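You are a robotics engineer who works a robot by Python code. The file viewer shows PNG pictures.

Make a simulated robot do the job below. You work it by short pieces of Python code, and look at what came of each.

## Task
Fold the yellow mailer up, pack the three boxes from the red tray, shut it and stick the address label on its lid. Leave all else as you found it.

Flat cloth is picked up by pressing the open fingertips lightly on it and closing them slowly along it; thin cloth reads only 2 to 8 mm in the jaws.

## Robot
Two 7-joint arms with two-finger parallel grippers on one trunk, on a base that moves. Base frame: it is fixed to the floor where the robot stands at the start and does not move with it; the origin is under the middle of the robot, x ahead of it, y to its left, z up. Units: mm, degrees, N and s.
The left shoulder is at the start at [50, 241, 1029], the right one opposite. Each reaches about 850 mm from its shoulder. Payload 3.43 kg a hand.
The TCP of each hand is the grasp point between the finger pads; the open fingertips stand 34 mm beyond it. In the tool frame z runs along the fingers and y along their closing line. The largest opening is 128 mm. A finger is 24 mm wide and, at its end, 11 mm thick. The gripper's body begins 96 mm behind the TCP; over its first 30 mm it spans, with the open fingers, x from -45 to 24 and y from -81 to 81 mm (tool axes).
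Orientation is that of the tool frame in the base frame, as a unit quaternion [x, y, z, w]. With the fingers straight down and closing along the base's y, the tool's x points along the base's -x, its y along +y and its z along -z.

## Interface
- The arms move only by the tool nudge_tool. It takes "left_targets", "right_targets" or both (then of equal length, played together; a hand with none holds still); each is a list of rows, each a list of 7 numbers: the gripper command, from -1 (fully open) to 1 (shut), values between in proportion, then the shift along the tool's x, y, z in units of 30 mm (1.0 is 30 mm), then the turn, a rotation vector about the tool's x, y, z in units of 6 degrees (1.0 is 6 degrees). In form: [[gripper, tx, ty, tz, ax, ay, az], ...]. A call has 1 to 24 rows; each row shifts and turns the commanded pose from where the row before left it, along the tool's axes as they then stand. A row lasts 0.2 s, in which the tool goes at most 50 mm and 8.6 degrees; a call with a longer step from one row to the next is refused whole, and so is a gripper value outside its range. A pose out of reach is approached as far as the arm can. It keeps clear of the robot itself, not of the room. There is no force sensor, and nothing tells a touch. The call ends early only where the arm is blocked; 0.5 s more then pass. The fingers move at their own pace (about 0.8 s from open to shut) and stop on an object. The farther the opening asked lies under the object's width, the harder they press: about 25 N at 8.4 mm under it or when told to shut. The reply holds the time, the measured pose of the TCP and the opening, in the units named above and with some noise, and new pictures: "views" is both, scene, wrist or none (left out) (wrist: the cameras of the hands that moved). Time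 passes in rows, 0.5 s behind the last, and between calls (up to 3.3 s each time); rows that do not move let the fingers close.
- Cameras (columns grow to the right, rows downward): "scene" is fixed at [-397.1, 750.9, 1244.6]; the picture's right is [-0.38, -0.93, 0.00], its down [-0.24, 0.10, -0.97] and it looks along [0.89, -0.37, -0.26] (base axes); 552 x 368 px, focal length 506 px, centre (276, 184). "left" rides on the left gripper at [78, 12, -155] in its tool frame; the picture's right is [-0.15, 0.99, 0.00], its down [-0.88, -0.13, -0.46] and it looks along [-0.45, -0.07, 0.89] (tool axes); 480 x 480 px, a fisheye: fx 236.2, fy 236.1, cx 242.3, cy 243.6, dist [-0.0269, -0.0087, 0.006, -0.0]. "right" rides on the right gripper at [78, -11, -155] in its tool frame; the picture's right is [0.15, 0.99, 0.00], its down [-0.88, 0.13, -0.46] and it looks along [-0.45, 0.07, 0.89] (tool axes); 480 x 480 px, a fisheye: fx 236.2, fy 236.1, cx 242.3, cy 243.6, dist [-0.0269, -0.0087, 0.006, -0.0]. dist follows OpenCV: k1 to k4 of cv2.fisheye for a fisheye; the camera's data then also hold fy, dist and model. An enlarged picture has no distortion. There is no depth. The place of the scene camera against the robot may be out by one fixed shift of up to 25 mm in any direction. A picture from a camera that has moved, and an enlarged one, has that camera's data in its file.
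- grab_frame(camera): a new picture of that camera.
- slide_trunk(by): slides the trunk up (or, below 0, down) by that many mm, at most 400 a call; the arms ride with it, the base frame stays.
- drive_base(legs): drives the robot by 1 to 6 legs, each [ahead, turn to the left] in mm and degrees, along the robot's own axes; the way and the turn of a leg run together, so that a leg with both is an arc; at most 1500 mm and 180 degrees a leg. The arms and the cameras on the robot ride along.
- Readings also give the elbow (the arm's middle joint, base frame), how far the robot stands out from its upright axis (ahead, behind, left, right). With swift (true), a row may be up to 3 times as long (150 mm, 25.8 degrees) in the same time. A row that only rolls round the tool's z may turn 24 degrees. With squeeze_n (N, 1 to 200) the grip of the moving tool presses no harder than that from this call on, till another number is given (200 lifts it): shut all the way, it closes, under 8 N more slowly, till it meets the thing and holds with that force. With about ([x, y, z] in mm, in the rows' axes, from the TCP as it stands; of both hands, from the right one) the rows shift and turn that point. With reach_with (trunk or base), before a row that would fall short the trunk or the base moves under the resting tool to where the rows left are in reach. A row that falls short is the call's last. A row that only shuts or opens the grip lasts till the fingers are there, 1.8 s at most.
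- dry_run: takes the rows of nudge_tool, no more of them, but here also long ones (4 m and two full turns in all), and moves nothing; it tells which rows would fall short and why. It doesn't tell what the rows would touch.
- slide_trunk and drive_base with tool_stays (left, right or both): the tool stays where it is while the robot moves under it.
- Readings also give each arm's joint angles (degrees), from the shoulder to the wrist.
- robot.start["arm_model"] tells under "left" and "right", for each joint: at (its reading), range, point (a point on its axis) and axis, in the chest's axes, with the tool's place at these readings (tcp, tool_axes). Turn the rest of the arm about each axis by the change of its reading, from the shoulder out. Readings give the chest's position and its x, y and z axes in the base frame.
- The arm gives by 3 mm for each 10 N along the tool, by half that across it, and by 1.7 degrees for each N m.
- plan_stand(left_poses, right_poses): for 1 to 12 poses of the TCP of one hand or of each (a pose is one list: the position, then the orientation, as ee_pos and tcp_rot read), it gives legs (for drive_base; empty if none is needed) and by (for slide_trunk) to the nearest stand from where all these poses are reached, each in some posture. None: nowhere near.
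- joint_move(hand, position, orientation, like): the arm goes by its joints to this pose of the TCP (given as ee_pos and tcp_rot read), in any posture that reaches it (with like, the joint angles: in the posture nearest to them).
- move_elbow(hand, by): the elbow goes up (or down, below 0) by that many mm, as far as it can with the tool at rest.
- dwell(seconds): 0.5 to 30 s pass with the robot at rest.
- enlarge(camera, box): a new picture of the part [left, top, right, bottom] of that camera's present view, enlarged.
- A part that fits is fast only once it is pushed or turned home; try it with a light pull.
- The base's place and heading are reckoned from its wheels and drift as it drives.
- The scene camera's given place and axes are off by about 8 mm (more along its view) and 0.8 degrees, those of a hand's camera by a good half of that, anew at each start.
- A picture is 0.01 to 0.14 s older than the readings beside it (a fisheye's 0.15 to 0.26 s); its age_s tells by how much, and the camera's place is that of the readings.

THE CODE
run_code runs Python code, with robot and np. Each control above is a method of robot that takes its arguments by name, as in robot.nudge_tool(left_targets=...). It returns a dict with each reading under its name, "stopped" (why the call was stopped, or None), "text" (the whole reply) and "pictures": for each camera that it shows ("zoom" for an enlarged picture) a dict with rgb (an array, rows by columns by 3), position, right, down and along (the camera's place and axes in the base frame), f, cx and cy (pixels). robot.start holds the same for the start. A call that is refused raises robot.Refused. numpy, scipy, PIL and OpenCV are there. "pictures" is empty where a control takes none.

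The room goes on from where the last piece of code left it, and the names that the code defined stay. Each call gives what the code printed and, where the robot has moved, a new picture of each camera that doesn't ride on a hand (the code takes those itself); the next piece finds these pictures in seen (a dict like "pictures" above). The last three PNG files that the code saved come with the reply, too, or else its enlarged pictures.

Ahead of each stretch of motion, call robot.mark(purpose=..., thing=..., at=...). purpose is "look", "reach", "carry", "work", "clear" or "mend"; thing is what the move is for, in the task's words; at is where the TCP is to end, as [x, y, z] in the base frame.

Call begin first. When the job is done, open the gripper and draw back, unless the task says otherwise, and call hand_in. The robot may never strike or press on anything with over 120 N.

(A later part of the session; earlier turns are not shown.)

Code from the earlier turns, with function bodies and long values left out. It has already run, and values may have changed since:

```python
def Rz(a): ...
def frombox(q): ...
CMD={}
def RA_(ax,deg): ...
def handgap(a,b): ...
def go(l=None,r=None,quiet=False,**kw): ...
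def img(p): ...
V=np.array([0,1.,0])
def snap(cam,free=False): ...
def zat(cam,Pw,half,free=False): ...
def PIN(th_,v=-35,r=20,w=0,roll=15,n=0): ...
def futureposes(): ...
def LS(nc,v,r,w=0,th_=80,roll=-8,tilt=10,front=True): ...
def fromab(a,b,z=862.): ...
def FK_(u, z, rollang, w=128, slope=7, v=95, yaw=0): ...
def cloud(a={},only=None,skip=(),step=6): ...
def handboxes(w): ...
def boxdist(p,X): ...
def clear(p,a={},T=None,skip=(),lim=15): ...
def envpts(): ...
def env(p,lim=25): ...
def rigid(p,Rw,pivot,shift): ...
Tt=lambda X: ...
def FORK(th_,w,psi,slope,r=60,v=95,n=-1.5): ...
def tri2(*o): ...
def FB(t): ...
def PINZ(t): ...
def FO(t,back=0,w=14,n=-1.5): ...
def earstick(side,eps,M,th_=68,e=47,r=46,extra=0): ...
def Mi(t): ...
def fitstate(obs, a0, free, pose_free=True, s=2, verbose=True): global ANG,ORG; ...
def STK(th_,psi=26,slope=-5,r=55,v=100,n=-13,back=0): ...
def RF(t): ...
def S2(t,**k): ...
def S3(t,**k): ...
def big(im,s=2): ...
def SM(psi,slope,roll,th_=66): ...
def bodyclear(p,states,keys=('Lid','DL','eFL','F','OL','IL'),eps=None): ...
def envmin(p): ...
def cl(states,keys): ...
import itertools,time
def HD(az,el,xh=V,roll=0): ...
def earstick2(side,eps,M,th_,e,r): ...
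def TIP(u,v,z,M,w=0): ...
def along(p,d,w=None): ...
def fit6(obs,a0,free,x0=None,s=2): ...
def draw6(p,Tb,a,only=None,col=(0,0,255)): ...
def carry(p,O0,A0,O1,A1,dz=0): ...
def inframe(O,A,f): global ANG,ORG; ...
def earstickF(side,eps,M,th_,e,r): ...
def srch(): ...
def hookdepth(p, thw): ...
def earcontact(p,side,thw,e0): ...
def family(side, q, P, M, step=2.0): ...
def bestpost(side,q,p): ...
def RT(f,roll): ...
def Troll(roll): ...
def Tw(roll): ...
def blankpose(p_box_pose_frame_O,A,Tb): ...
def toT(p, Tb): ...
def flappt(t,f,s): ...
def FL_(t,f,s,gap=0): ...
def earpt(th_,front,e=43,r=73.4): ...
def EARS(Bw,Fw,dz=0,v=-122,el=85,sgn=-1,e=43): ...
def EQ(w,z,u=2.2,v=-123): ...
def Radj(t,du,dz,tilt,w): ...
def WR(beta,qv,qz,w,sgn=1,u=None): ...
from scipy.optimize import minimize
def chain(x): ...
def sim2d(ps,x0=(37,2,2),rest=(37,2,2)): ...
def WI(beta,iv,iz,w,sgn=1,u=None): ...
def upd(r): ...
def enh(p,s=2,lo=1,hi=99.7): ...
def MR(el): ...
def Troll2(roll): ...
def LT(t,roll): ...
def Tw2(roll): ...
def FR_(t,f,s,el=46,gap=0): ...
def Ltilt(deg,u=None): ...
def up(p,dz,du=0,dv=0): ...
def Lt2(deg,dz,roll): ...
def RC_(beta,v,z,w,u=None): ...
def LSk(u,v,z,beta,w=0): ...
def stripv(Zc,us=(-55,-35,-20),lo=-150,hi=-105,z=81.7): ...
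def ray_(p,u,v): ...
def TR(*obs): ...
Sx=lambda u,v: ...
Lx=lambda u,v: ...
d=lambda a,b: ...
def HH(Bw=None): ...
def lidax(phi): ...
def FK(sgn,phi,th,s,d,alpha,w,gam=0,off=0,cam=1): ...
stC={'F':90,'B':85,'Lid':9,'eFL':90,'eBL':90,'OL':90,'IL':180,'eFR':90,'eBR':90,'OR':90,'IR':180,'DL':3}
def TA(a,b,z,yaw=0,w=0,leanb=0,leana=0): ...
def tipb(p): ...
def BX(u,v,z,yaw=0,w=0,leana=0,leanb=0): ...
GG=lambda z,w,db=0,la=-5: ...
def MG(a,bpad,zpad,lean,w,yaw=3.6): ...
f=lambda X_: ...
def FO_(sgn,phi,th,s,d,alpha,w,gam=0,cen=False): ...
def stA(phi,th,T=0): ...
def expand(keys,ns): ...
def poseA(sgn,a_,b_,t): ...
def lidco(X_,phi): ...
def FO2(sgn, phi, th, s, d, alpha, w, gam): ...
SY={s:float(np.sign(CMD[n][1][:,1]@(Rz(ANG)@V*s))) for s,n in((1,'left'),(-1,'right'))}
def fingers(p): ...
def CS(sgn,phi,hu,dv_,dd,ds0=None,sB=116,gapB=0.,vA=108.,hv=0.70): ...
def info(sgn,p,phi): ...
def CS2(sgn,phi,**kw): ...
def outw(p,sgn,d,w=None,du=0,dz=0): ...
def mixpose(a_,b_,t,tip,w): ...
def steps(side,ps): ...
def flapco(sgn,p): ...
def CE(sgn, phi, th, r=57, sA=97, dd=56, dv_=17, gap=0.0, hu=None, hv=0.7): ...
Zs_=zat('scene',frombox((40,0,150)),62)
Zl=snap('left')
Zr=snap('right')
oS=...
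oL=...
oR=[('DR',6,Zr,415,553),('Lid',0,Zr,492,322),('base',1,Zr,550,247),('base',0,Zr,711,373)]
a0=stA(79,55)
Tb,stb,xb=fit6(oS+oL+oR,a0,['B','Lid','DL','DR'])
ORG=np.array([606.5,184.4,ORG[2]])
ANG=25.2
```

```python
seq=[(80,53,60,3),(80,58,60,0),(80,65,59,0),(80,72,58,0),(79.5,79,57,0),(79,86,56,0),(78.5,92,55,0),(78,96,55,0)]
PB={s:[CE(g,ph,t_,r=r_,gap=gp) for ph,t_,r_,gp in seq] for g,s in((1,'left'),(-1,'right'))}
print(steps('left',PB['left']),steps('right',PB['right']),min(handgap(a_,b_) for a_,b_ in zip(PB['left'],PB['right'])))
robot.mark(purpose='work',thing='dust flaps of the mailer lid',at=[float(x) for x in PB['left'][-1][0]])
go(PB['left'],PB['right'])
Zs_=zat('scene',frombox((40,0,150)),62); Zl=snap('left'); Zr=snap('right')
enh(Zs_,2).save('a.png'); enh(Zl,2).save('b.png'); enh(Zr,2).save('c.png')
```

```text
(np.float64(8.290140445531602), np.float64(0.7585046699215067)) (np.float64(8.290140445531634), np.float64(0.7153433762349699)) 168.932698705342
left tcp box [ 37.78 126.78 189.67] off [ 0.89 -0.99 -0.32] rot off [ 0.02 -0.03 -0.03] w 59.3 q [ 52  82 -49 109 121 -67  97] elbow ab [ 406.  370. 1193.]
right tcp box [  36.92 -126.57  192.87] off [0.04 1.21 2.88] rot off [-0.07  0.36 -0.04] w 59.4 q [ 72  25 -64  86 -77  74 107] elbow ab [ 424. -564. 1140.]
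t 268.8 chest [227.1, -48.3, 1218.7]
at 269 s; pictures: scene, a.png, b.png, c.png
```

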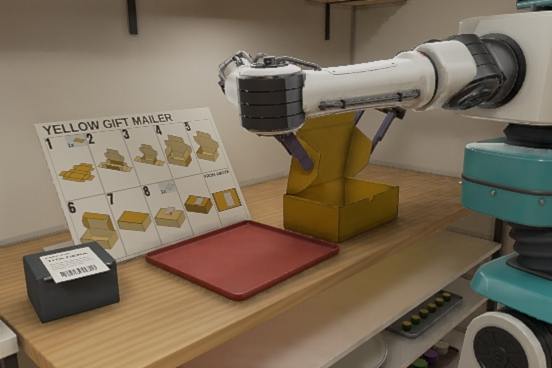

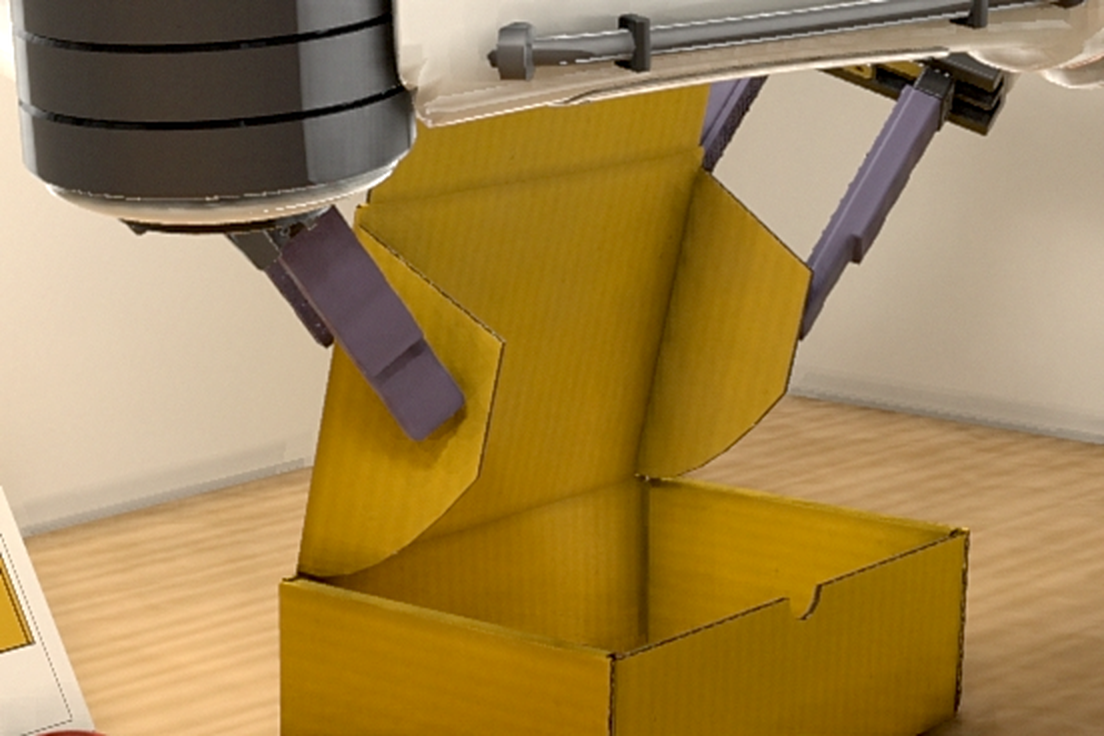

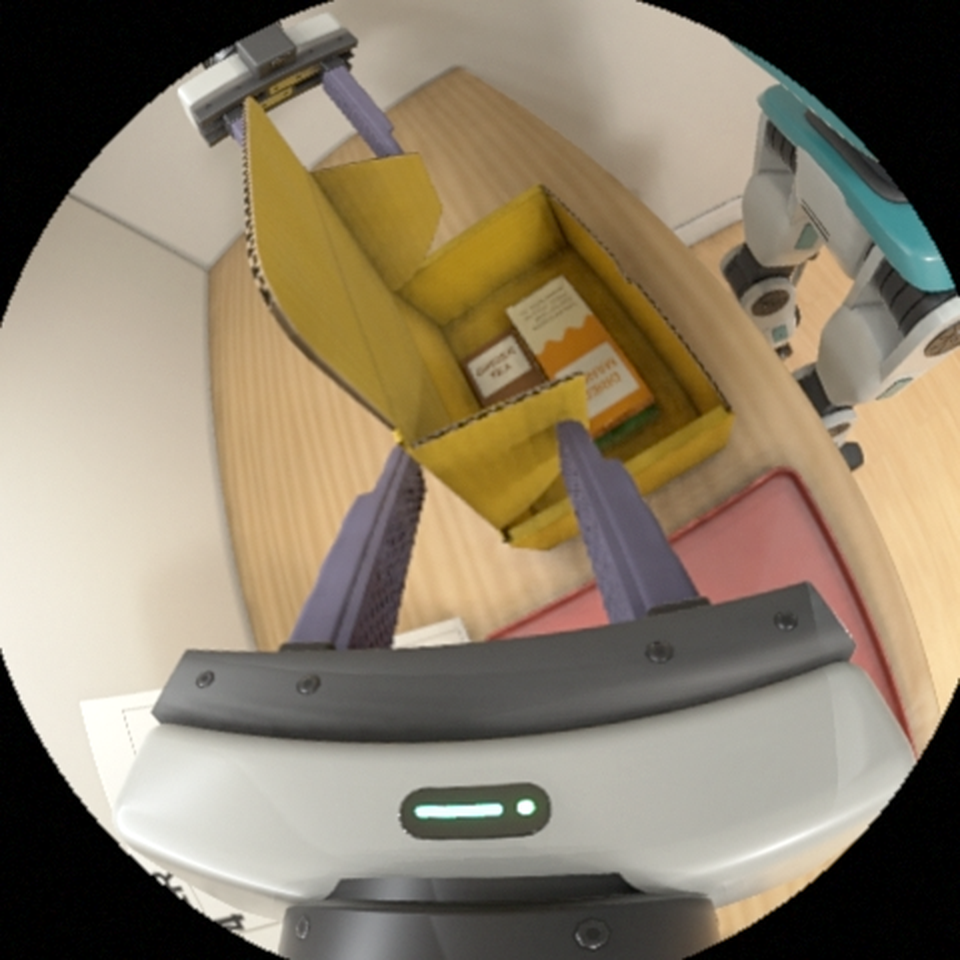

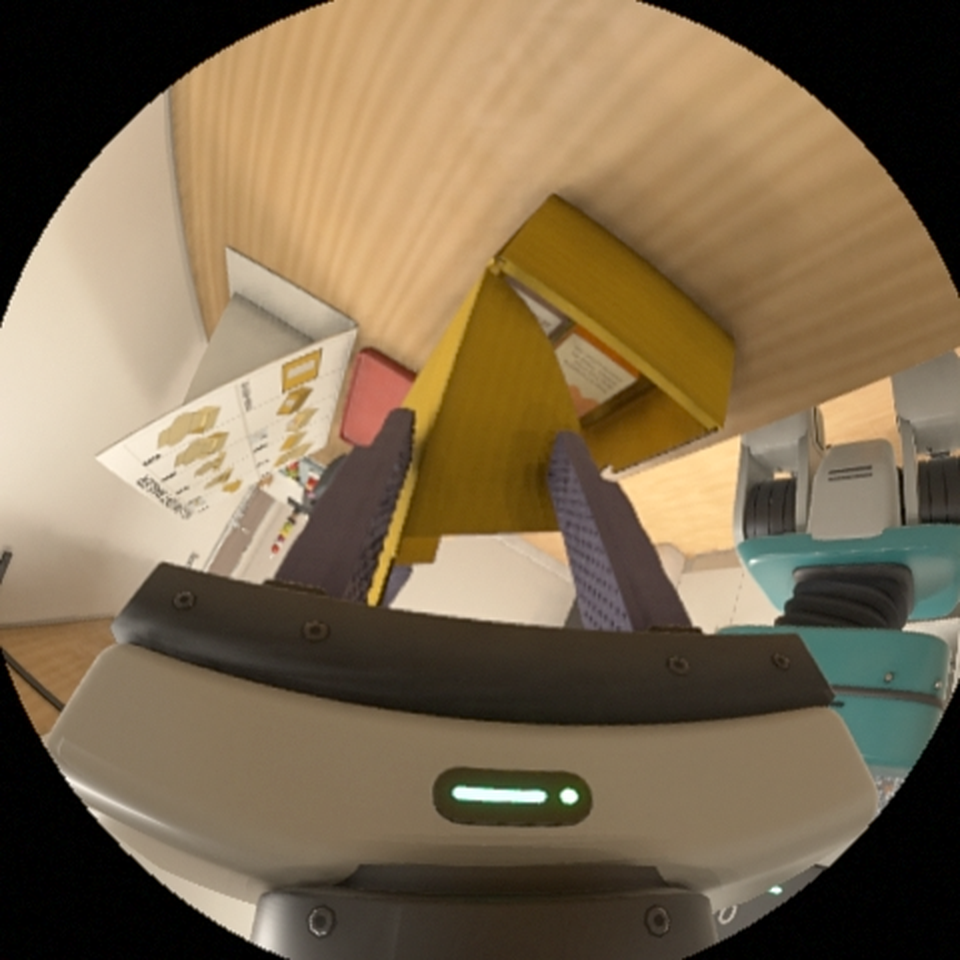

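```python
oS=[('Lid',1,Zs_,702,146),('Lid',2,Zs_,356,207),('DR',5,Zs_,811,267),('DR',4,Zs_,787,393),('DL',5,Zs_,503,343),('DL',4,Zs_,478,475),('F',2,Zs_,613,657),('F',1,Zs_,962,532),('F',0,Zs_,955,708),('Lid',0,Zs_,640,476)]
oL=[('Lid',2,Zl,397,437),('DL',6,Zl,410,447),('DL',5,Zl,585,375),('DR',5,Zl,420,155),('DR',4,Zl,441,212),('F',1,Zl,547,190),('F',2,Zl,727,402)]
oR=[('DR',6,Zr,403,536),('Lid',0,Zr,490,268),('base',1,Zr,555,195),('base',0,Zr,735,346)]
Tb,stb,xb=fit6(oS+oL+oR,stA(78,96),['B','Lid','DL','DR'])
print('phi',180-stb['B']-stb['Lid'])
big(draw6(Zs_,Tb,stb),2).save('a.png');big(draw6(Zl,Tb,stb),2).save('b.png');big(draw6(Zr,Tb,stb),2).save('c.png')
```

```text
x [605.3 184.7   1.7  26.   -0.2   0.1] ab [626. -92.   0.] {'F': 90, 'B': 86.8, 'Lid': 15.4, 'eFL': 90, 'eBL': 90, 'OL': 90, 'IL': 180, 'eFR': 90, 'eBR': 90, 'OR': 90, 'IR': 180, 'DL': 96.5, 'DR': 97.3, 'T': 0} 
 res [ 0.4  0.4  1.4 -0.7  0.1  0.7 -1.7 -1.5 -0.5 -1.1 -1.   0.1  1.  -0.4 -0.1 -1.  -1.5  2.6 -3.4 -0.7  1.3  1.9 -0.3  1.2 -0.4 -0.6 -0.6 -0.3  1.7 -2.5 -4.1
 -2.7  1.8  4.1  2.  -0.3  1.5 -0.7  1.5  0.2  1.2 -1.7]
phi 77.8
at 269 s; pictures: a.png, b.png, c.png
```

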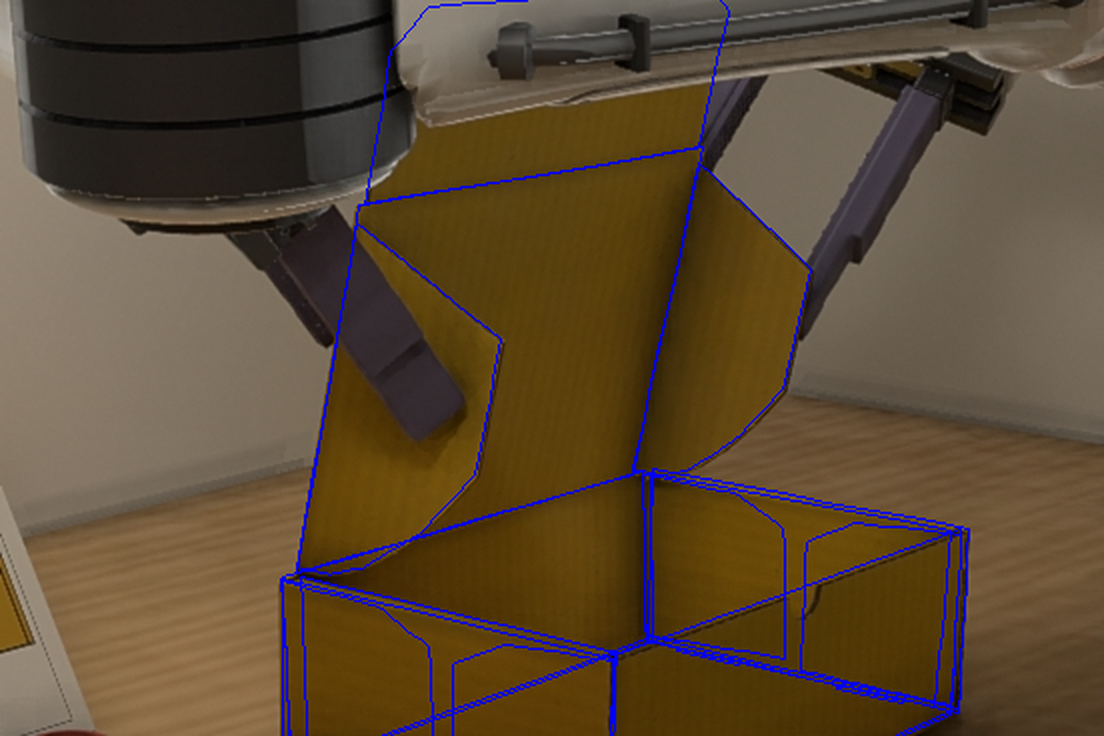

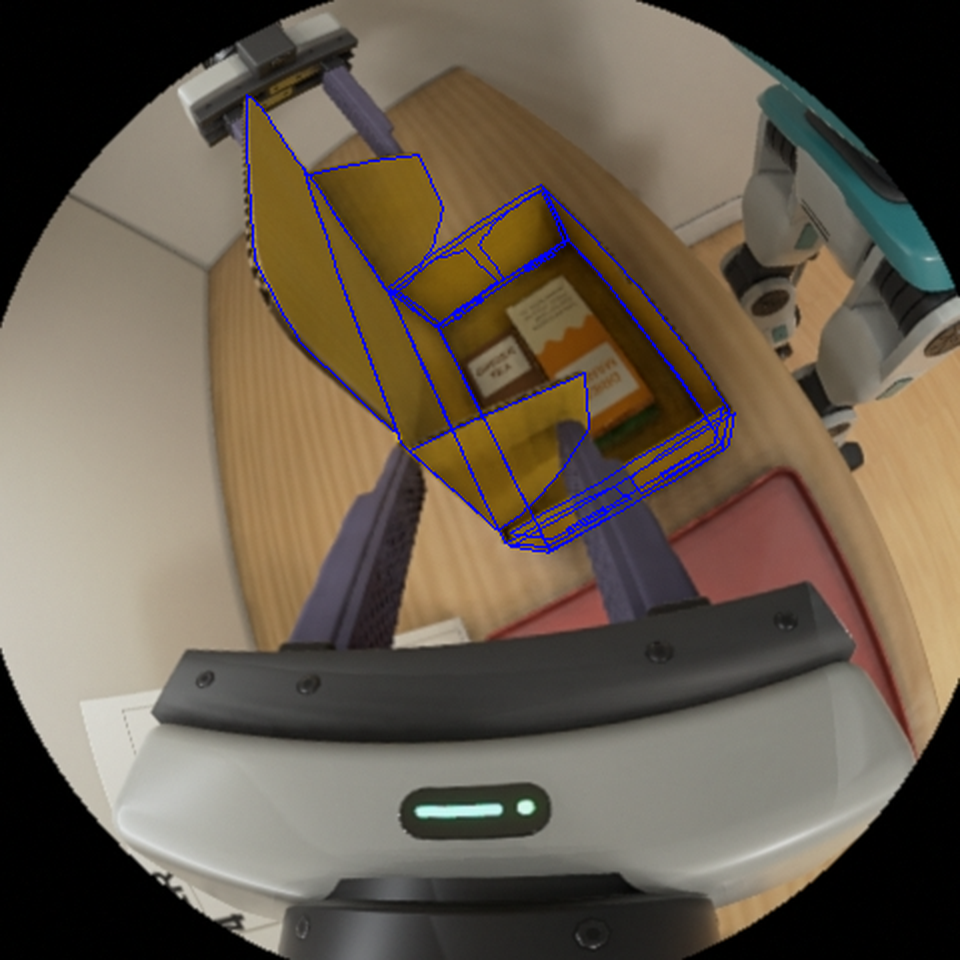

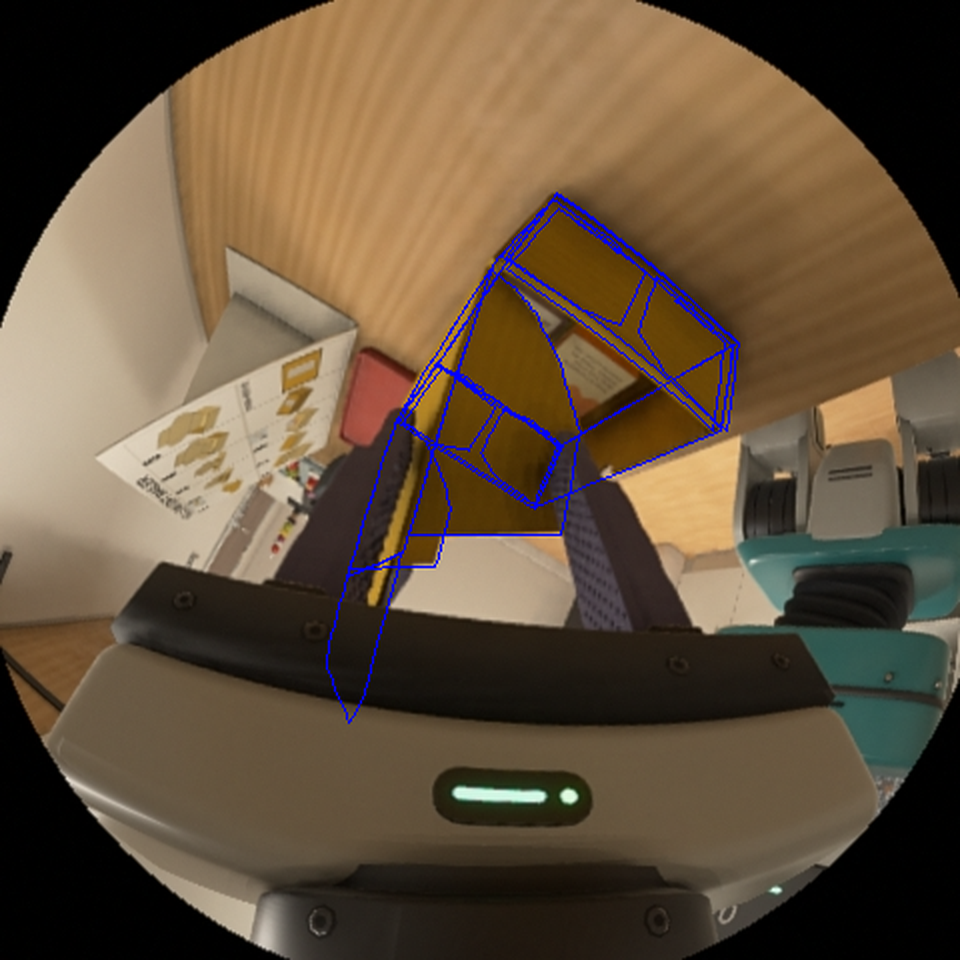

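```python
ORG=np.array([605.6,184.5,ORG[2]]); ANG=25.4
PB={s:[CE(g,ph,96,r=55) for ph in (76,73,69,65,61,57,54)] for g,s in((1,'left'),(-1,'right'))}
print(steps('left',PB['left']),steps('right',PB['right']))
robot.mark(purpose='work',thing='lid of the mailer',at=[float(x) for x in PB['left'][-1][0]])
go(PB['left'],PB['right'])
Zs_=zat('scene',frombox((20,0,130)),62); Zl=snap('left'); Zr=snap('right')
enh(Zs_,2).save('a.png'); enh(Zl,2).save('b.png'); enh(Zr,2).save('c.png')
```

```text
(np.float64(7.860306660602357), np.float64(1.9662378771252318)) (np.float64(7.860306660602162), np.float64(1.9662378771252311))
left tcp box [  2.65 127.27 156.67] off [-0.72 -0.5  -1.31] rot off [-0.08  0.18 -0.28] w 59.3 q [ 45  94 -54 123 122 -45  85] elbow ab [ 358.  386. 1230.]
right tcp box [   3.81 -127.9   160.17] off [ 0.45 -0.13  2.19] rot off [ 0.22 -0.08 -0.02] w 59.5 q [ 65  34 -65 104 -87  62 107] elbow ab [ 387. -594. 1113.]
t 270.7 chest [227.1, -48.2, 1218.7]
at 271 s; pictures: scene, a.png, b.png, c.png
```

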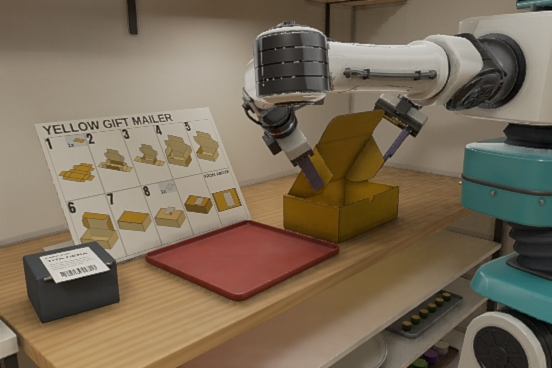

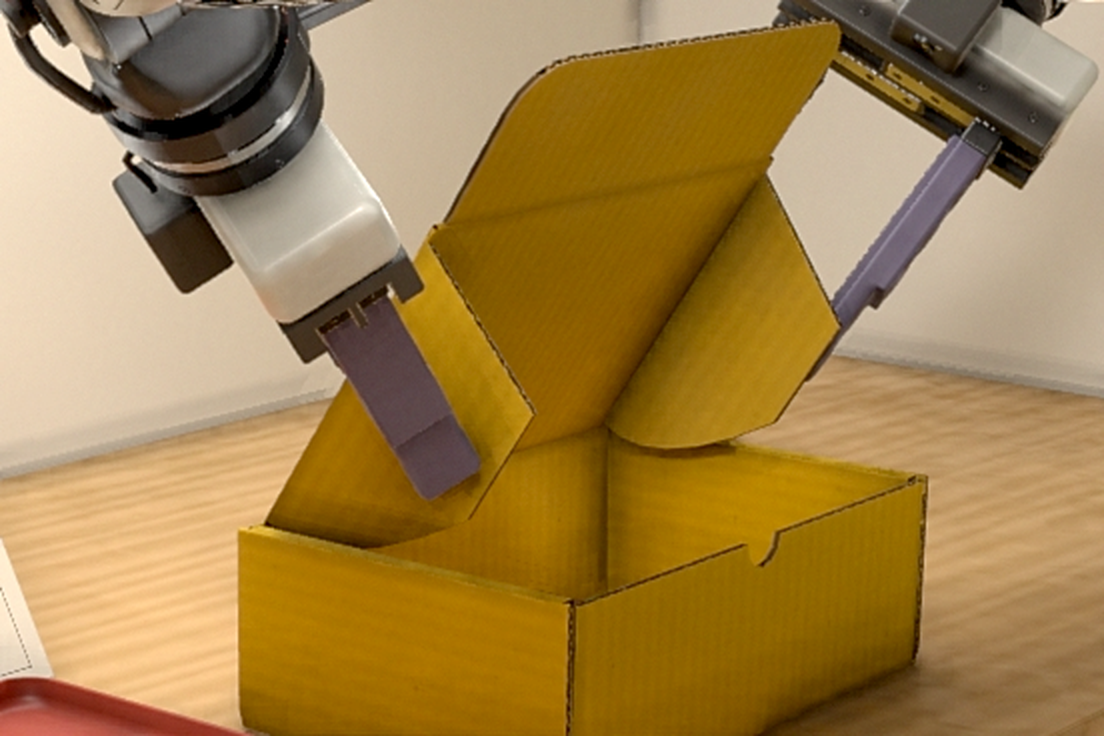

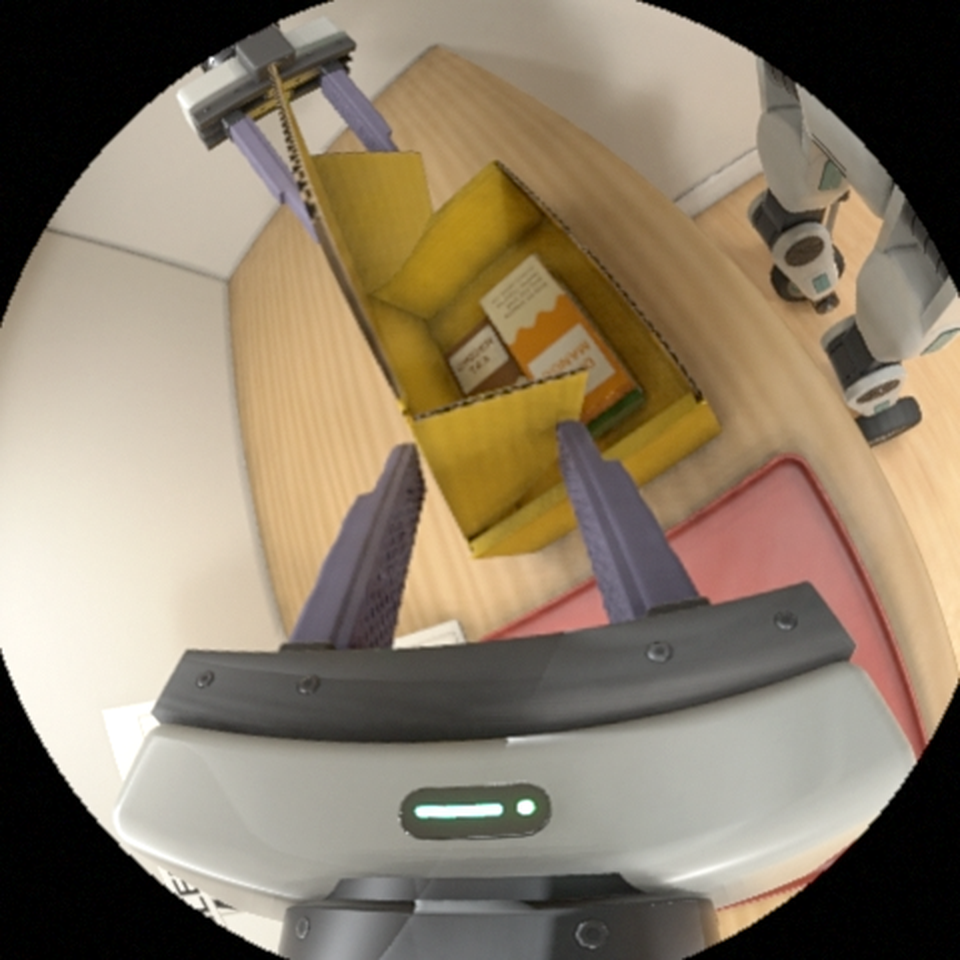

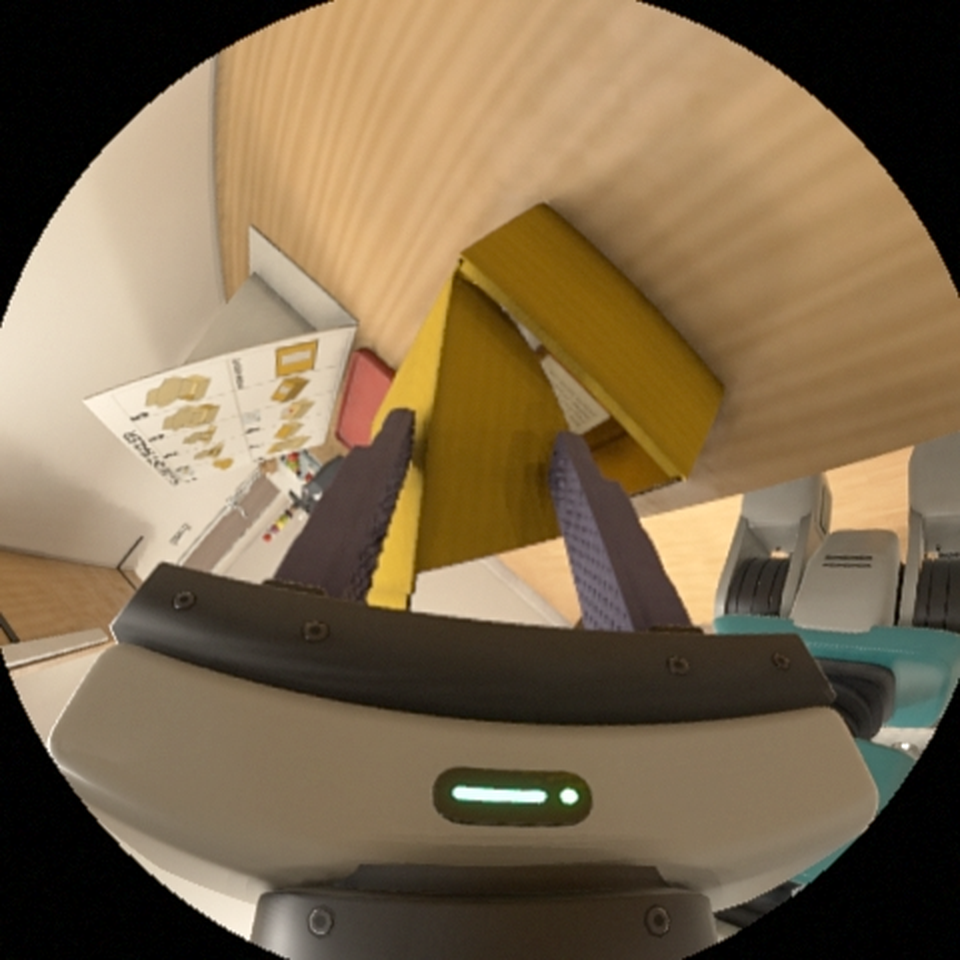

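```python
oS=[('Lid',1,Zs_,773,158),('Lid',2,Zs_,434,227),('DR',5,Zs_,840,324),('DR',4,Zs_,775,422),('DL',5,Zs_,535,413),('DL',4,Zs_,470,518),('F',2,Zs_,573,602),('F',1,Zs_,920,478),('F',0,Zs_,913,658),('Lid',0,Zs_,608,425)]
oL=[('Lid',2,Zl,403,407),('DL',6,Zl,415,418),('DL',5,Zl,588,370),('DR',5,Zl,421,153),('F',1,Zl,500,165),('F',2,Zl,703,397)]
oR=[('DR',6,Zr,417,573),('Lid',0,Zr,457,270),('base',1,Zr,545,203),('base',0,Zr,724,387)]
Tb,stb,xb=fit6(oS+oL+oR,stA(54,96),['B','Lid','DL','DR','F'])
print('phi',180-stb['B']-stb['Lid'])
big(draw6(Zs_,Tb,stb),2).save('a.png');big(draw6(Zl,Tb,stb),2).save('b.png');big(draw6(Zr,Tb,stb),2).save('c.png')
for hv in (0.7,0.8):
  for ph in (42,38):
    p=CE(-1,ph,96,r=55,hv=hv); A_f=fingers(p)[SY[-1]]; print(hv,ph,info(-1,p,ph),'low',np.round(A_f[np.argmin(A_f[:,2])],1),np.round(Rz(ANG).T@p[1],2).T.tolist())
print(np.round(Rz(ANG).T@CMD['left'][1],2).T.tolist())
print([ (j['range']) for j in robot.start['arm_model']['left']['joints']] if 'joints' in robot.start['arm_model']['left'] else robot.start['arm_model']['left'])
```

```text
x [606.  185.5   0.7  25.8  -0.1   0.1] ab [627. -91.   0.] {'F': 88.7, 'B': 91.7, 'Lid': 31.3, 'eFL': 90, 'eBL': 90, 'OL': 90, 'IL': 180, 'eFR': 90, 'eBR': 90, 'OR': 90, 'IR': 180, 'DL': 95.3, 'DR': 98.4, 'T': 0} 
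 res [-0.   0.   0.1  0.  -0.   0.3 -0.4 -0.4 -0.2 -0.2 -0.7  0.4  0.3  1.2  0.6  0.4 -2.3  2.  -2.8  0.2  0.7  0.4 -1.4  0.5  0.1 -0.8  0.1 -0.8 -2.8 -2.7 -2.2
 -0.7  0.6  0.3  1.1  1.  -0.2  0.2  0.4  1.3]
phi 57.0
0.7 42 ('A', [96.9, 54.6, -105.8], 'Bin', [85.4, -9.5, -86.7], 'Bc', [86.6, -1.4, -88.8], 'w', 59.4, 'Azmin', 89) low [ -21.7 -122.7   89.1] [[0.6, -0.65, -0.46], [-0.76, -0.29, -0.58], [0.25, 0.7, -0.67]]
0.7 38 ('A', [96.9, 54.6, -105.8], 'Bin', [80.4, -9.4, -86.7], 'Bc', [82.1, -1.4, -88.8], 'w', 60.4, 'Azmin', 81) low [ -23.2 -122.7   81.4] [[0.59, -0.66, -0.46], [-0.76, -0.28, -0.58], [0.25, 0.7, -0.67]]
0.8 42 ('A', [97.0, 54.7, -105.8], 'Bin', [97.8, -9.6, -86.7], 'Bc', [97.5, -1.3, -88.8], 'w', 58.5, 'Azmin', 88) low [ -17.8 -120.    88.5] [[0.73, -0.53, -0.43], [-0.63, -0.29, -0.72], [0.25, 0.8, -0.55]]
0.8 38 ('A', [97.0, 54.7, -105.8], 'Bin', [93.3, -9.6, -86.7], 'Bc', [93.5, -1.3, -88.8], 'w', 58.6, 'Azmin', 81) low [ -19.2 -120.    80.8] [[0.73, -0.53, -0.44], [-0.63, -0.29, -0.72], [0.25, 0.8, -0.55]]
[[-0.55, -0.65, 0.52], [-0.82, 0.29, -0.5], [0.18, -0.7, -0.69]]
{'at': [14.21, 121.61, 13.85, 94.87, 126.17, -112.98, 12.45], 'range': [[-66.0, 170.0], [-23.0, 147.0], [-147.0, 147.0], [2.0, 144.0], [-164.0, 164.0], [-100, 100], [-172.0, 172.0]], 'point': [[50.0, 176.8, 0.0], [50.0, 241.2, 0.0], [38.0, 320.4, 47.3], [28.0, 502.6, 166.2], [113.2, 500.5, 214.6], [296.6, 460.2, 294.5], [296.6, 460.2, 239.5]], 'axis': [[0.0, -1.0, 0.0], [0.9694, 0.0, 0.2454], [0.1286, -0.8516, -0.5081], [0.435, 0.5089, -0.7429], [-0.8989, 0.1973, -0.3912], [-0.2143, -0.9768, -0.0001], [-0.0008, 0.0001, 1.0]], 'slides': [False, False, False, False, False, False, False], 'tcp': [296.8, 460.2, 58.5], 'tool_axes': [[-1.0, -0.0013, -0.0008], [-0.0013, 1.0, -0.0001], [0.0008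, -0.0001, -1.0]]}
at 271 s; pictures: a.png, b.png, c.png
```

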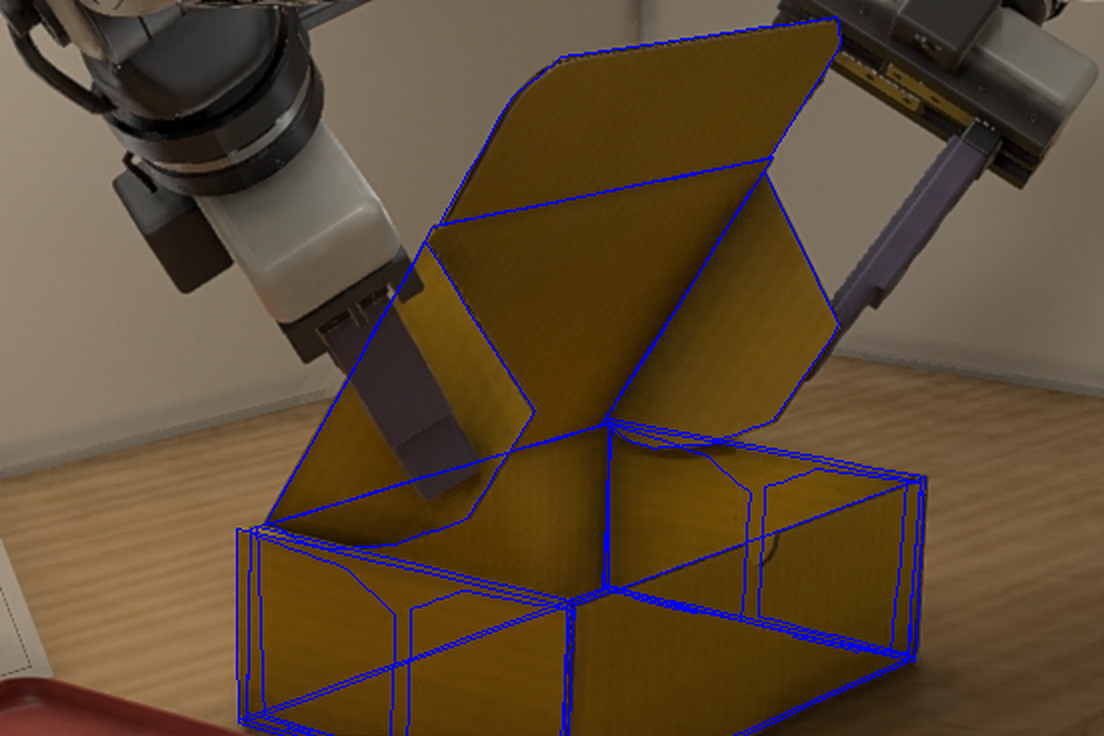

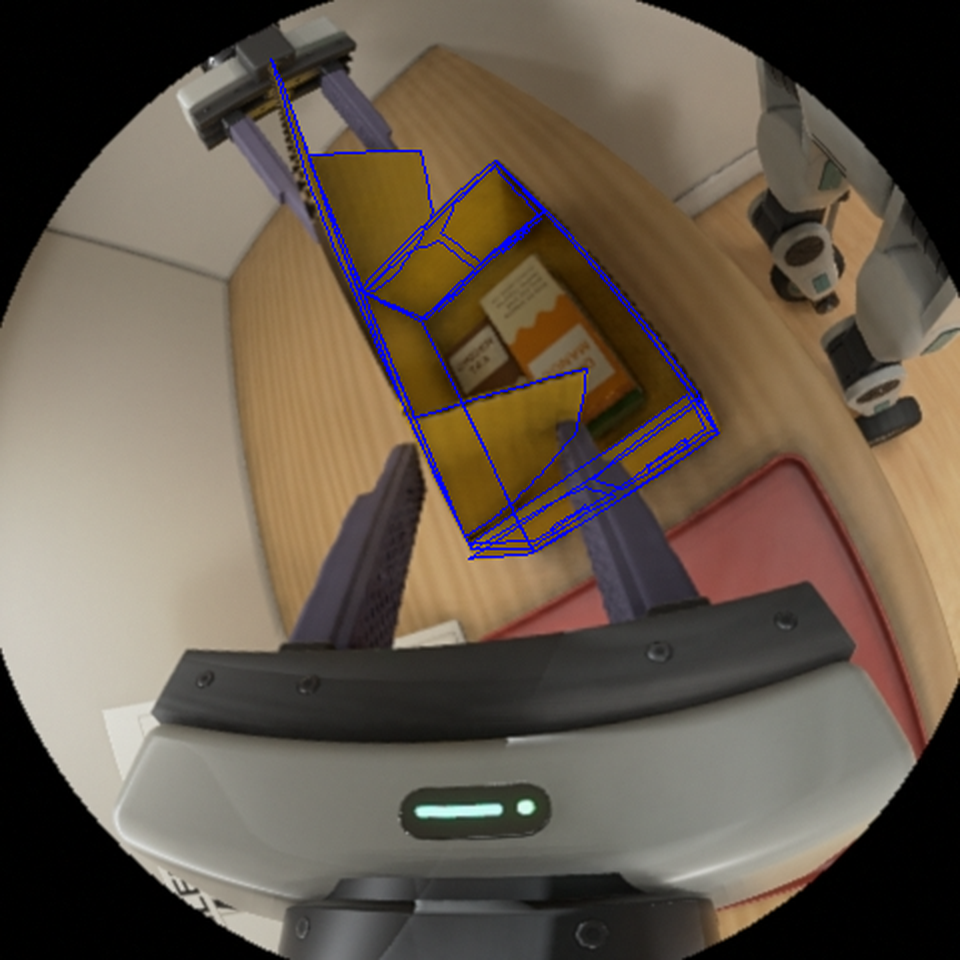

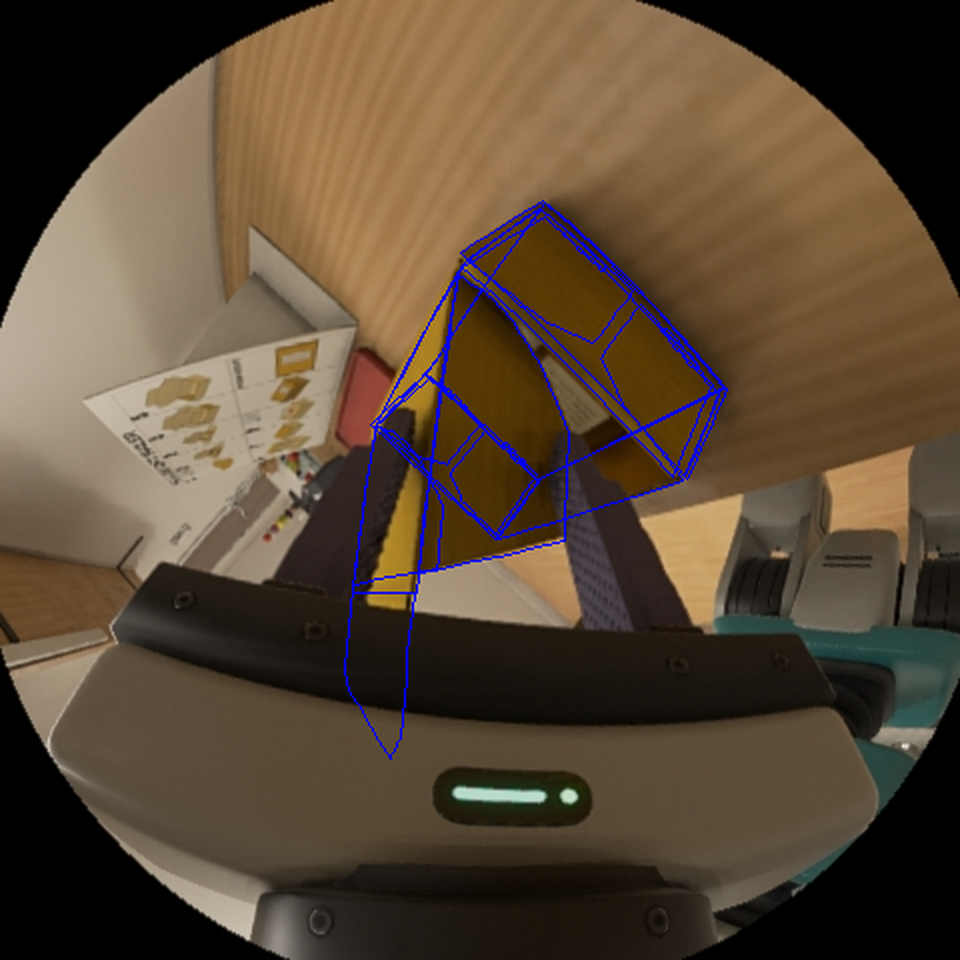

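```python
def hingeP(b): b=np.radians(b); return np.array([76.5+78*np.cos(b),1.5+78*np.sin(b)])
def tuckP(phi,th_,r_,b=88.,o=1.5):
    f_=np.radians(phi); g_=np.radians(th_-phi); C=hingeP(b)+149.5*np.array([-np.cos(f_),np.sin(f_)])
    dr=np.array([-np.cos(g_),-np.sin(g_)]); no=np.array([-np.sin(g_),np.cos(g_)])
    return C+r_*dr+o*no
def stick2(phi,th_,al,c,gap=0,b=88.):
    # back lower corner of the finger side face, and lean al (backward); c>0: tuck tip lies c up the finger; c<0: corner on the face at r=73+c
    a=np.radians(al); ax=np.array([np.sin(a),np.cos(a)]); nn_=np.array([np.cos(a),-np.sin(a)])
    if c>=0: P_=tuckP(phi,th_,73,b)-ax*c
    else: P_=tuckP(phi,th_,73+c,b)
    return np.r_[P_-nn_*gap,al]
def simT(path,Bs,mu=0.6,kt=1.,fr=3.,err=(0,0),ph0=39):
    # units: k (moment per degree) = 1
    x=np.array([91.5,ph0,0.]); mx=np.array([180-x[0]-x[1],0.]); out=[]; prev=None; N0=0; Fm=0
    def geo(x,S):
        a=np.radians(S[2]); ax=np.array([np.sin(a),np.cos(a)]); nn_=np.array([np.cos(a),-np.sin(a)]); P_=S[:2]+err
        T_=tuckP(x[1],x[2],73,x[0]); c=(T_-P_)@ax; g1=(T_-P_)@nn_
        C=tuckP(x[1],x[2],0,x[0]); dr=(T_-C)/73; no=np.array([dr[1],-dr[0]]); r_=(P_-C)@dr; g2=(P_-C)@no
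        # penetration: distance-like
        if c>0 and r_<73 and g1<0 and g2<0: return (min(-g1,-g2),(0,c) if -g1<-g2 else (1,r_))
        if c>0 and r_>=73: return (-g1,(0,c))
        if c<=0 and r_<73: return (-g2,(1,r_))
        return (-1,(2,0))
    for S,Bp in zip(path,Bs):
        x0=x.copy()
        def En(y):
            rel=180-y[0]-y[1]; e=0
            for val,m_,k_ in ((rel,mx[0],1),(y[2],mx[1],kt)):
                e+=k_*(0.5*(val-0.52*m_)**2 if val<=m_ else 0.5*(0.48*m_)**2+0.24*(val**2-m_**2))
            e+=0.5*(y[0]-50)**2*0.6+ 200*max(0,86.5-y[0])**2+200*max(0,y[0]-92)**2+20*np.sqrt((y[0]-x0[0])**2+.01)+fr*np.sqrt((y[1]-x0[1])**2+.01)
            f_=np.radians(y[1]); pb=(Bp-hingeP(y[0]))@np.array([-np.sin(f_),-np.cos(f_)])+1.5; e+=30*max(0,pb)**2
            pen,(m_,s_)=geo(y,S); e+=30*max(0,pen)**2
            if prev is not None and prev[0]==m_ and m_<2: e+=mu*N0*np.sqrt((s_-prev[1])**2+.01)
            return e+0.02*np.sum((y-x0)**2)
        x=minimize(En,x,method='Nelder-Mead',options=dict(xatol=1e-3,fatol=1e-3,initial_simplex=x+np.r_[np.zeros((1,3)),np.diag([-.3,-.3,.6])])).x
        pen,prev=geo(x,S); N0=0.5*N0+0.5*60*max(0,pen); Fm=max(Fm,N0/57.3); mx=np.maximum(mx,[180-x[0]-x[1],x[2]])
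        out.append(np.r_[x,prev,N0/57.3,tuckP(x[1],x[2],73,x[0])])
    return np.array(out),Fm
KT=[(39,0,58,22,8,91),(39,0,58,22,0,91),(39,15,55,24,0,91),(39,35,45,24,0,90),(38,55,33,22,0,88),(38,75,23,16,0,87),(37,92,15,9,0,87),(37,101,10,0,0,87),(36,107,5,-13,0,87),(33,109,2,-22,0,87),(28,109,0,-28,0,87),(23,108,0,-36,0,87)]
KT=np.array(KT,float); tt=np.linspace(0,len(KT)-1,170); KD=np.array([np.interp(tt,np.arange(len(KT)),KT[:,i]) for i in range(6)]).T
path=[stick2(*k_) for k_ in KD]
def Bpt(phi,b=89): f_=np.radians(phi); s_=np.interp(phi,[22,38],[70,90]); return hingeP(b)+s_*np.array([-np.cos(f_),np.sin(f_)])-1.5*np.array([-np.sin(f_),-np.cos(f_)])
Bs=[Bpt(min(38,k_[0]+0.8)) for k_ in KD]
t0=time.time()
for mu in (0.1,0.8):
  for kt in (0.6,1.3):
    for e_ in ((0,0),(4,4),(-4,-4),(4,-4),(-4,4)):
        o,Fm=simT(path,Bs,mu,kt,err=np.array(e_,float)); i=np.argmax(o[:,7]<80)
        print(mu,kt,e_,'F/k %.2f'%Fm,'thmax %.0f'%o[:,2].max(),'phi@60 %.0f'%o[70,1],'c range',np.round([o[20:90,4].min(),o[20:90,4].max()]),'cross u %.0f th %.0f i %d'%(o[i,6],o[i,2],i))
print(time.time()-t0)
```

```text
0.1 0.6 (0, 0) F/k 0.78 thmax 107 phi@60 39 c range [11. 23.] cross u -66 th 107 i 152
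0.1 0.6 (4, 4) F/k 0.93 thmax 111 phi@60 39 c range [ 5. 19.] cross u -61 th 111 i 151
0.1 0.6 (-4, -4) F/k 0.66 thmax 105 phi@60 39 c range [17. 28.] cross u -70 th 104 i 153
0.1 0.6 (4, -4) F/k 0.76 thmax 113 phi@60 38 c range [ 9. 18.] cross u -59 th 113 i 151
0.1 0.6 (-4, 4) F/k 0.78 thmax 102 phi@60 39 c range [11. 36.] cross u -74 th 101 i 154
0.1 1.3 (0, 0) F/k 0.92 thmax 99 phi@60 37 c range [10. 24.] cross u -118 th 56 i 107
0.1 1.3 (4, 4) F/k 0.89 thmax 95 phi@60 37 c range [ 4. 19.] cross u -119 th 56 i 97
0.1 1.3 (-4, -4) F/k 0.94 thmax 100 phi@60 37 c range [17. 29.] cross u -118 th 56 i 114
0.1 1.3 (4, -4) F/k 1.61 thmax 112 phi@60 36 c range [10. 14.] cross u -60 th 112 i 151
0.1 1.3 (-4, 4) F/k 0.90 thmax 93 phi@60 37 c range [10. 36.] cross u -120 th 56 i 104
0.8 0.6 (0, 0) F/k 0.75 thmax 109 phi@60 39 c range [13. 23.] cross u -65 th 109 i 154
0.8 0.6 (4, 4) F/k 0.89 thmax 111 phi@60 38 c range [ 6. 19.] cross u -61 th 111 i 153
0.8 0.6 (-4, -4) F/k 0.69 thmax 107 phi@60 39 c range [19. 28.] cross u -70 th 106 i 156
0.8 0.6 (4, -4) F/k 0.74 thmax 113 phi@60 38 c range [12. 18.] cross u -59 th 113 i 152
0.8 0.6 (-4, 4) F/k 2.31 thmax 102 phi@60 39 c range [12. 36.] cross u -74 th 101 i 156
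0.8 1.3 (0, 0) F/k 6.95 thmax 100 phi@60 38 c range [14. 22.] cross u -119 th 56 i 110
0.8 1.3 (4, 4) F/k 6.65 thmax 106 phi@60 38 c range [ 7. 19.] cross u -119 th 56 i 101
0.8 1.3 (-4, -4) F/k 4.31 thmax 101 phi@60 38 c range [20. 28.] cross u -118 th 56 i 117
0.8 1.3 (4, -4) F/k 1.50 thmax 112 phi@60 38 c range [13. 19.] cross u -60 th 112 i 154
0.8 1.3 (-4, 4) F/k 3.70 thmax 96 phi@60 40 c range [15. 36.] cross u -119 th 56 i 109
62.79306602478027
at 271 s; pictures: none, as the robot has not moved
```

```python
def ext(S,du_=0,dz_=0,al=None): return np.array([S[0]+du_,S[1]+dz_,S[2] if al is None else al])
K1=[(41,0,56,20,8,91),(41,0,56,20,0,91),(41,15,52,21,0,91),(40.5,35,42,21,0,90),(39.5,55,30,20,0,88),(39,75,19,18,0,87),(39,92,10,16,0,87),(39,104,3,15,0,87),(39,113,-2,14,0,87)]
S1=[stick2(*k_) for k_ in K1]; print(np.round(S1,1))
S2_=[np.array([-57,94,-5.]),np.array([-60,98,-8.]),np.array([-64,100,-10.])]
SS=np.array(S1+S2_); PH=[40]*len(S1)+[34,29,23]
tt=np.linspace(0,len(SS)-1,150); path=np.array([np.interp(tt,np.arange(len(SS)),SS[:,i]) for i in range(3)]).T
Bs=[Bpt(x_) for x_ in np.interp(tt,np.arange(len(SS)),PH)]
for mu in (0.15,0.8):
  for kt in (0.7,1.5):
    for e_ in ((0,0),(4,4),(-4,-4),(4,-4),(-4,4)):
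        o,Fm=simT(path,Bs,mu,kt,err=np.array(e_,float),ph0=41); i=np.argmax(o[:,7]<80)
        print(mu,kt,e_,'F/k %.2f'%Fm,'thmax %.0f'%o[:,2].max(),'phi@ %.0f %.0f'%(o[70,1],o[105,1]),'c range',np.round([o[20:108,4].min(),o[20:108,4].max()]),'cross u %.0f th %.0f i %d'%(o[i,6],o[i,2],i))
```

```text
[[-112.9  222.    56. ]
 [-108.4  215.4   56. ]
 [-119.2  198.    52. ]
 [-123.8  169.5   42. ]
 [-116.9  139.2   30. ]
 [-101.4  114.8   19. ]
 [ -83.5  100.3   10. ]
 [ -68.6   93.     3. ]
 [ -56.7   89.7   -2. ]]
0.15 0.7 (0, 0) F/k 0.80 thmax 113 phi@ 39 39 c range [14. 20.] cross u -63 th 109 i 134
0.15 0.7 (4, 4) F/k 0.97 thmax 116 phi@ 39 39 c range [ 9. 16.] cross u -58 th 113 i 133
0.15 0.7 (-4, -4) F/k 0.68 thmax 110 phi@ 39 39 c range [20. 27.] cross u -68 th 106 i 135
0.15 0.7 (4, -4) F/k 0.81 thmax 117 phi@ 39 39 c range [ 6. 17.] cross u -57 th 114 i 133
0.15 0.7 (-4, 4) F/k 0.76 thmax 110 phi@ 40 39 c range [12. 36.] cross u -71 th 103 i 136
0.15 1.5 (0, 0) F/k 1.66 thmax 113 phi@ 39 39 c range [15. 22.] cross u -64 th 108 i 134
0.15 1.5 (4, 4) F/k 1.98 thmax 116 phi@ 39 39 c range [ 9. 17.] cross u -60 th 112 i 134
0.15 1.5 (-4, -4) F/k 1.42 thmax 110 phi@ 39 39 c range [21. 26.] cross u -69 th 105 i 135
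0.15 1.5 (4, -4) F/k 1.68 thmax 116 phi@ 36 39 c range [ 6. 17.] cross u -58 th 113 i 133
0.15 1.5 (-4, 4) F/k 1.58 thmax 109 phi@ 39 39 c range [13. 36.] cross u -72 th 102 i 136
0.8 0.7 (0, 0) F/k 0.77 thmax 115 phi@ 39 39 c range [15. 20.] cross u -64 th 109 i 135
0.8 0.7 (4, 4) F/k 0.92 thmax 117 phi@ 39 39 c range [ 9. 16.] cross u -59 th 113 i 135
0.8 0.7 (-4, -4) F/k 0.82 thmax 115 phi@ 39 40 c range [21. 25.] cross u -68 th 105 i 136
0.8 0.7 (4, -4) F/k 0.78 thmax 118 phi@ 39 39 c range [14. 17.] cross u -58 th 114 i 134
0.8 0.7 (-4, 4) F/k 3.01 thmax 115 phi@ 42 43 c range [19. 36.] cross u -71 th 103 i 137
0.8 1.5 (0, 0) F/k 1.69 thmax 114 phi@ 39 40 c range [17. 19.] cross u -65 th 107 i 137
0.8 1.5 (4, 4) F/k 1.79 thmax 116 phi@ 40 40 c range [11. 15.] cross u -61 th 111 i 137
0.8 1.5 (-4, -4) F/k 1.85 thmax 114 phi@ 39 40 c range [23. 25.] cross u -70 th 104 i 138
0.8 1.5 (4, -4) F/k 1.56 thmax 116 phi@ 39 39 c range [16. 17.] cross u -59 th 113 i 136
0.8 1.5 (-4, 4) F/k 3.84 thmax 114 phi@ 42 44 c range [22. 36.] cross u -73 th 101 i 139
at 271 s; pictures: none, as the robot has not moved
```

```python
ORG=np.array([605.9,185.0,ORG[2]]); ANG=25.6; BW=91.
from scipy.optimize import brentq
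MR0=Rz(ANG).T@CE(-1,38,96,r=55,hv=0.8)[1]
def RH0(rho,w=59,uA=-24,vA=-118.5,zA=81.5):
    p=TIP(0,0,0,RA_(V,rho)@MR0,w); A_f=fingers(p)[SY[-1]]; wt=np.exp(-(A_f[:,2]-A_f[:,2].min())/0.7); a=(wt@A_f)/wt.sum(); a[2]=A_f[:,2].min()
    return (p[0]+Rz(ANG)@(np.array([uA,vA,zA])-a),p[1],w)
def lidby(p,Bw):
    B_f=fingers(p)[-SY[-1]]; Q=np.concatenate([np.linspace(B_f[i],B_f[j],8) for i,j in((0,5),(0,4),(5,9),(1,6),(2,7))]); Q=Q[np.abs(Q[:,1])<110]; D_=Q-HH(Bw); s_=np.hypot(D_[:,0],D_[:,2]); a=np.degrees(np.arctan2(D_[:,2],-D_[:,0])-1.5/s_); i=np.argmin(a); return a[i],s_[i],Q[i,1]
def RH(phi,Bw=89,press=0,**kw):
    rho=brentq(lambda r_:lidby(RH0(r_,**kw),Bw)[0]-phi,-15,55); p=RH0(rho,**kw)
    h=p[1][:,2]; F_=np.array([0,0,-press]); dlt=0.3*(F_@h)*h+0.15*(F_-(F_@h)*h)
    return (p[0]+dlt,p[1],p[2])
for rho in (-10,0,10,20,30,40):
    p=RH0(rho); print(rho,np.round(lidby(p,91.5),1),np.round(lidby(p,87),1),np.round(-p[1][:,2]@Rz(ANG),2),info(-1,p,lidby(p,89)[0]))
```

```text
-10 [ 37.4 102.6 -85.5] [ 35.5 107.5 -85.5] [-0.34 -0.8   0.49] ('A', [98.4, 53.2, -102.6], 'Bin', [104.0, -11.3, -83.5], 'Bc', [103.1, -3.1, -85.5], 'w', 59, 'Azmin', 82)
0 [ 39.3  92.2 -85.9] [ 37.   97.  -85.9] [-0.25 -0.8   0.55] ('A', [96.2, 53.2, -103.0], 'Bin', [92.4, -11.4, -83.8], 'Bc', [92.6, -3.2, -85.9], 'w', 59, 'Azmin', 82)
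10 [ 40.2  63.1 -97.6] [ 37.   67.9 -97.6] [-0.15 -0.8   0.58] ('A', [94.8, 51.0, -103.4], 'Bin', [80.3, -12.1, -84.2], 'Bc', [63.5, -3.2, -97.6], 'w', 59, 'Azmin', 82)
20 [ 36.6  52.5 -97.9] [ 33.   57.5 -97.9] [-0.05 -0.8   0.6 ] ('A', [96.3, 42.1, -103.6], 'Bin', [67.1, -15.7, -84.5], 'Bc', [53.0, -3.0, -97.9], 'w', 59, 'Azmin', 82)
30 [ 28.8  43.3 -98.2] [ 25.4  48.7 -98.2] [ 0.06 -0.8   0.6 ] ('A', [98.8, 27.1, -103.9], 'Bin', [53.4, -19.1, -84.8], 'Bc', [43.8, -2.7, -98.2], 'w', 59, 'Azmin', 82)
40 [ 15.   37.8 -98.8] [ 13.   43.7 -98.8] [ 0.16 -0.8   0.58] ('A', [100.6, 3.8, -104.6], 'Bin', [40.8, -20.9, -85.4], 'Bc', [38.4, -2.1, -98.8], 'w', 59, 'Azmin', 82)
at 271 s; pictures: none, as the robot has not moved
```

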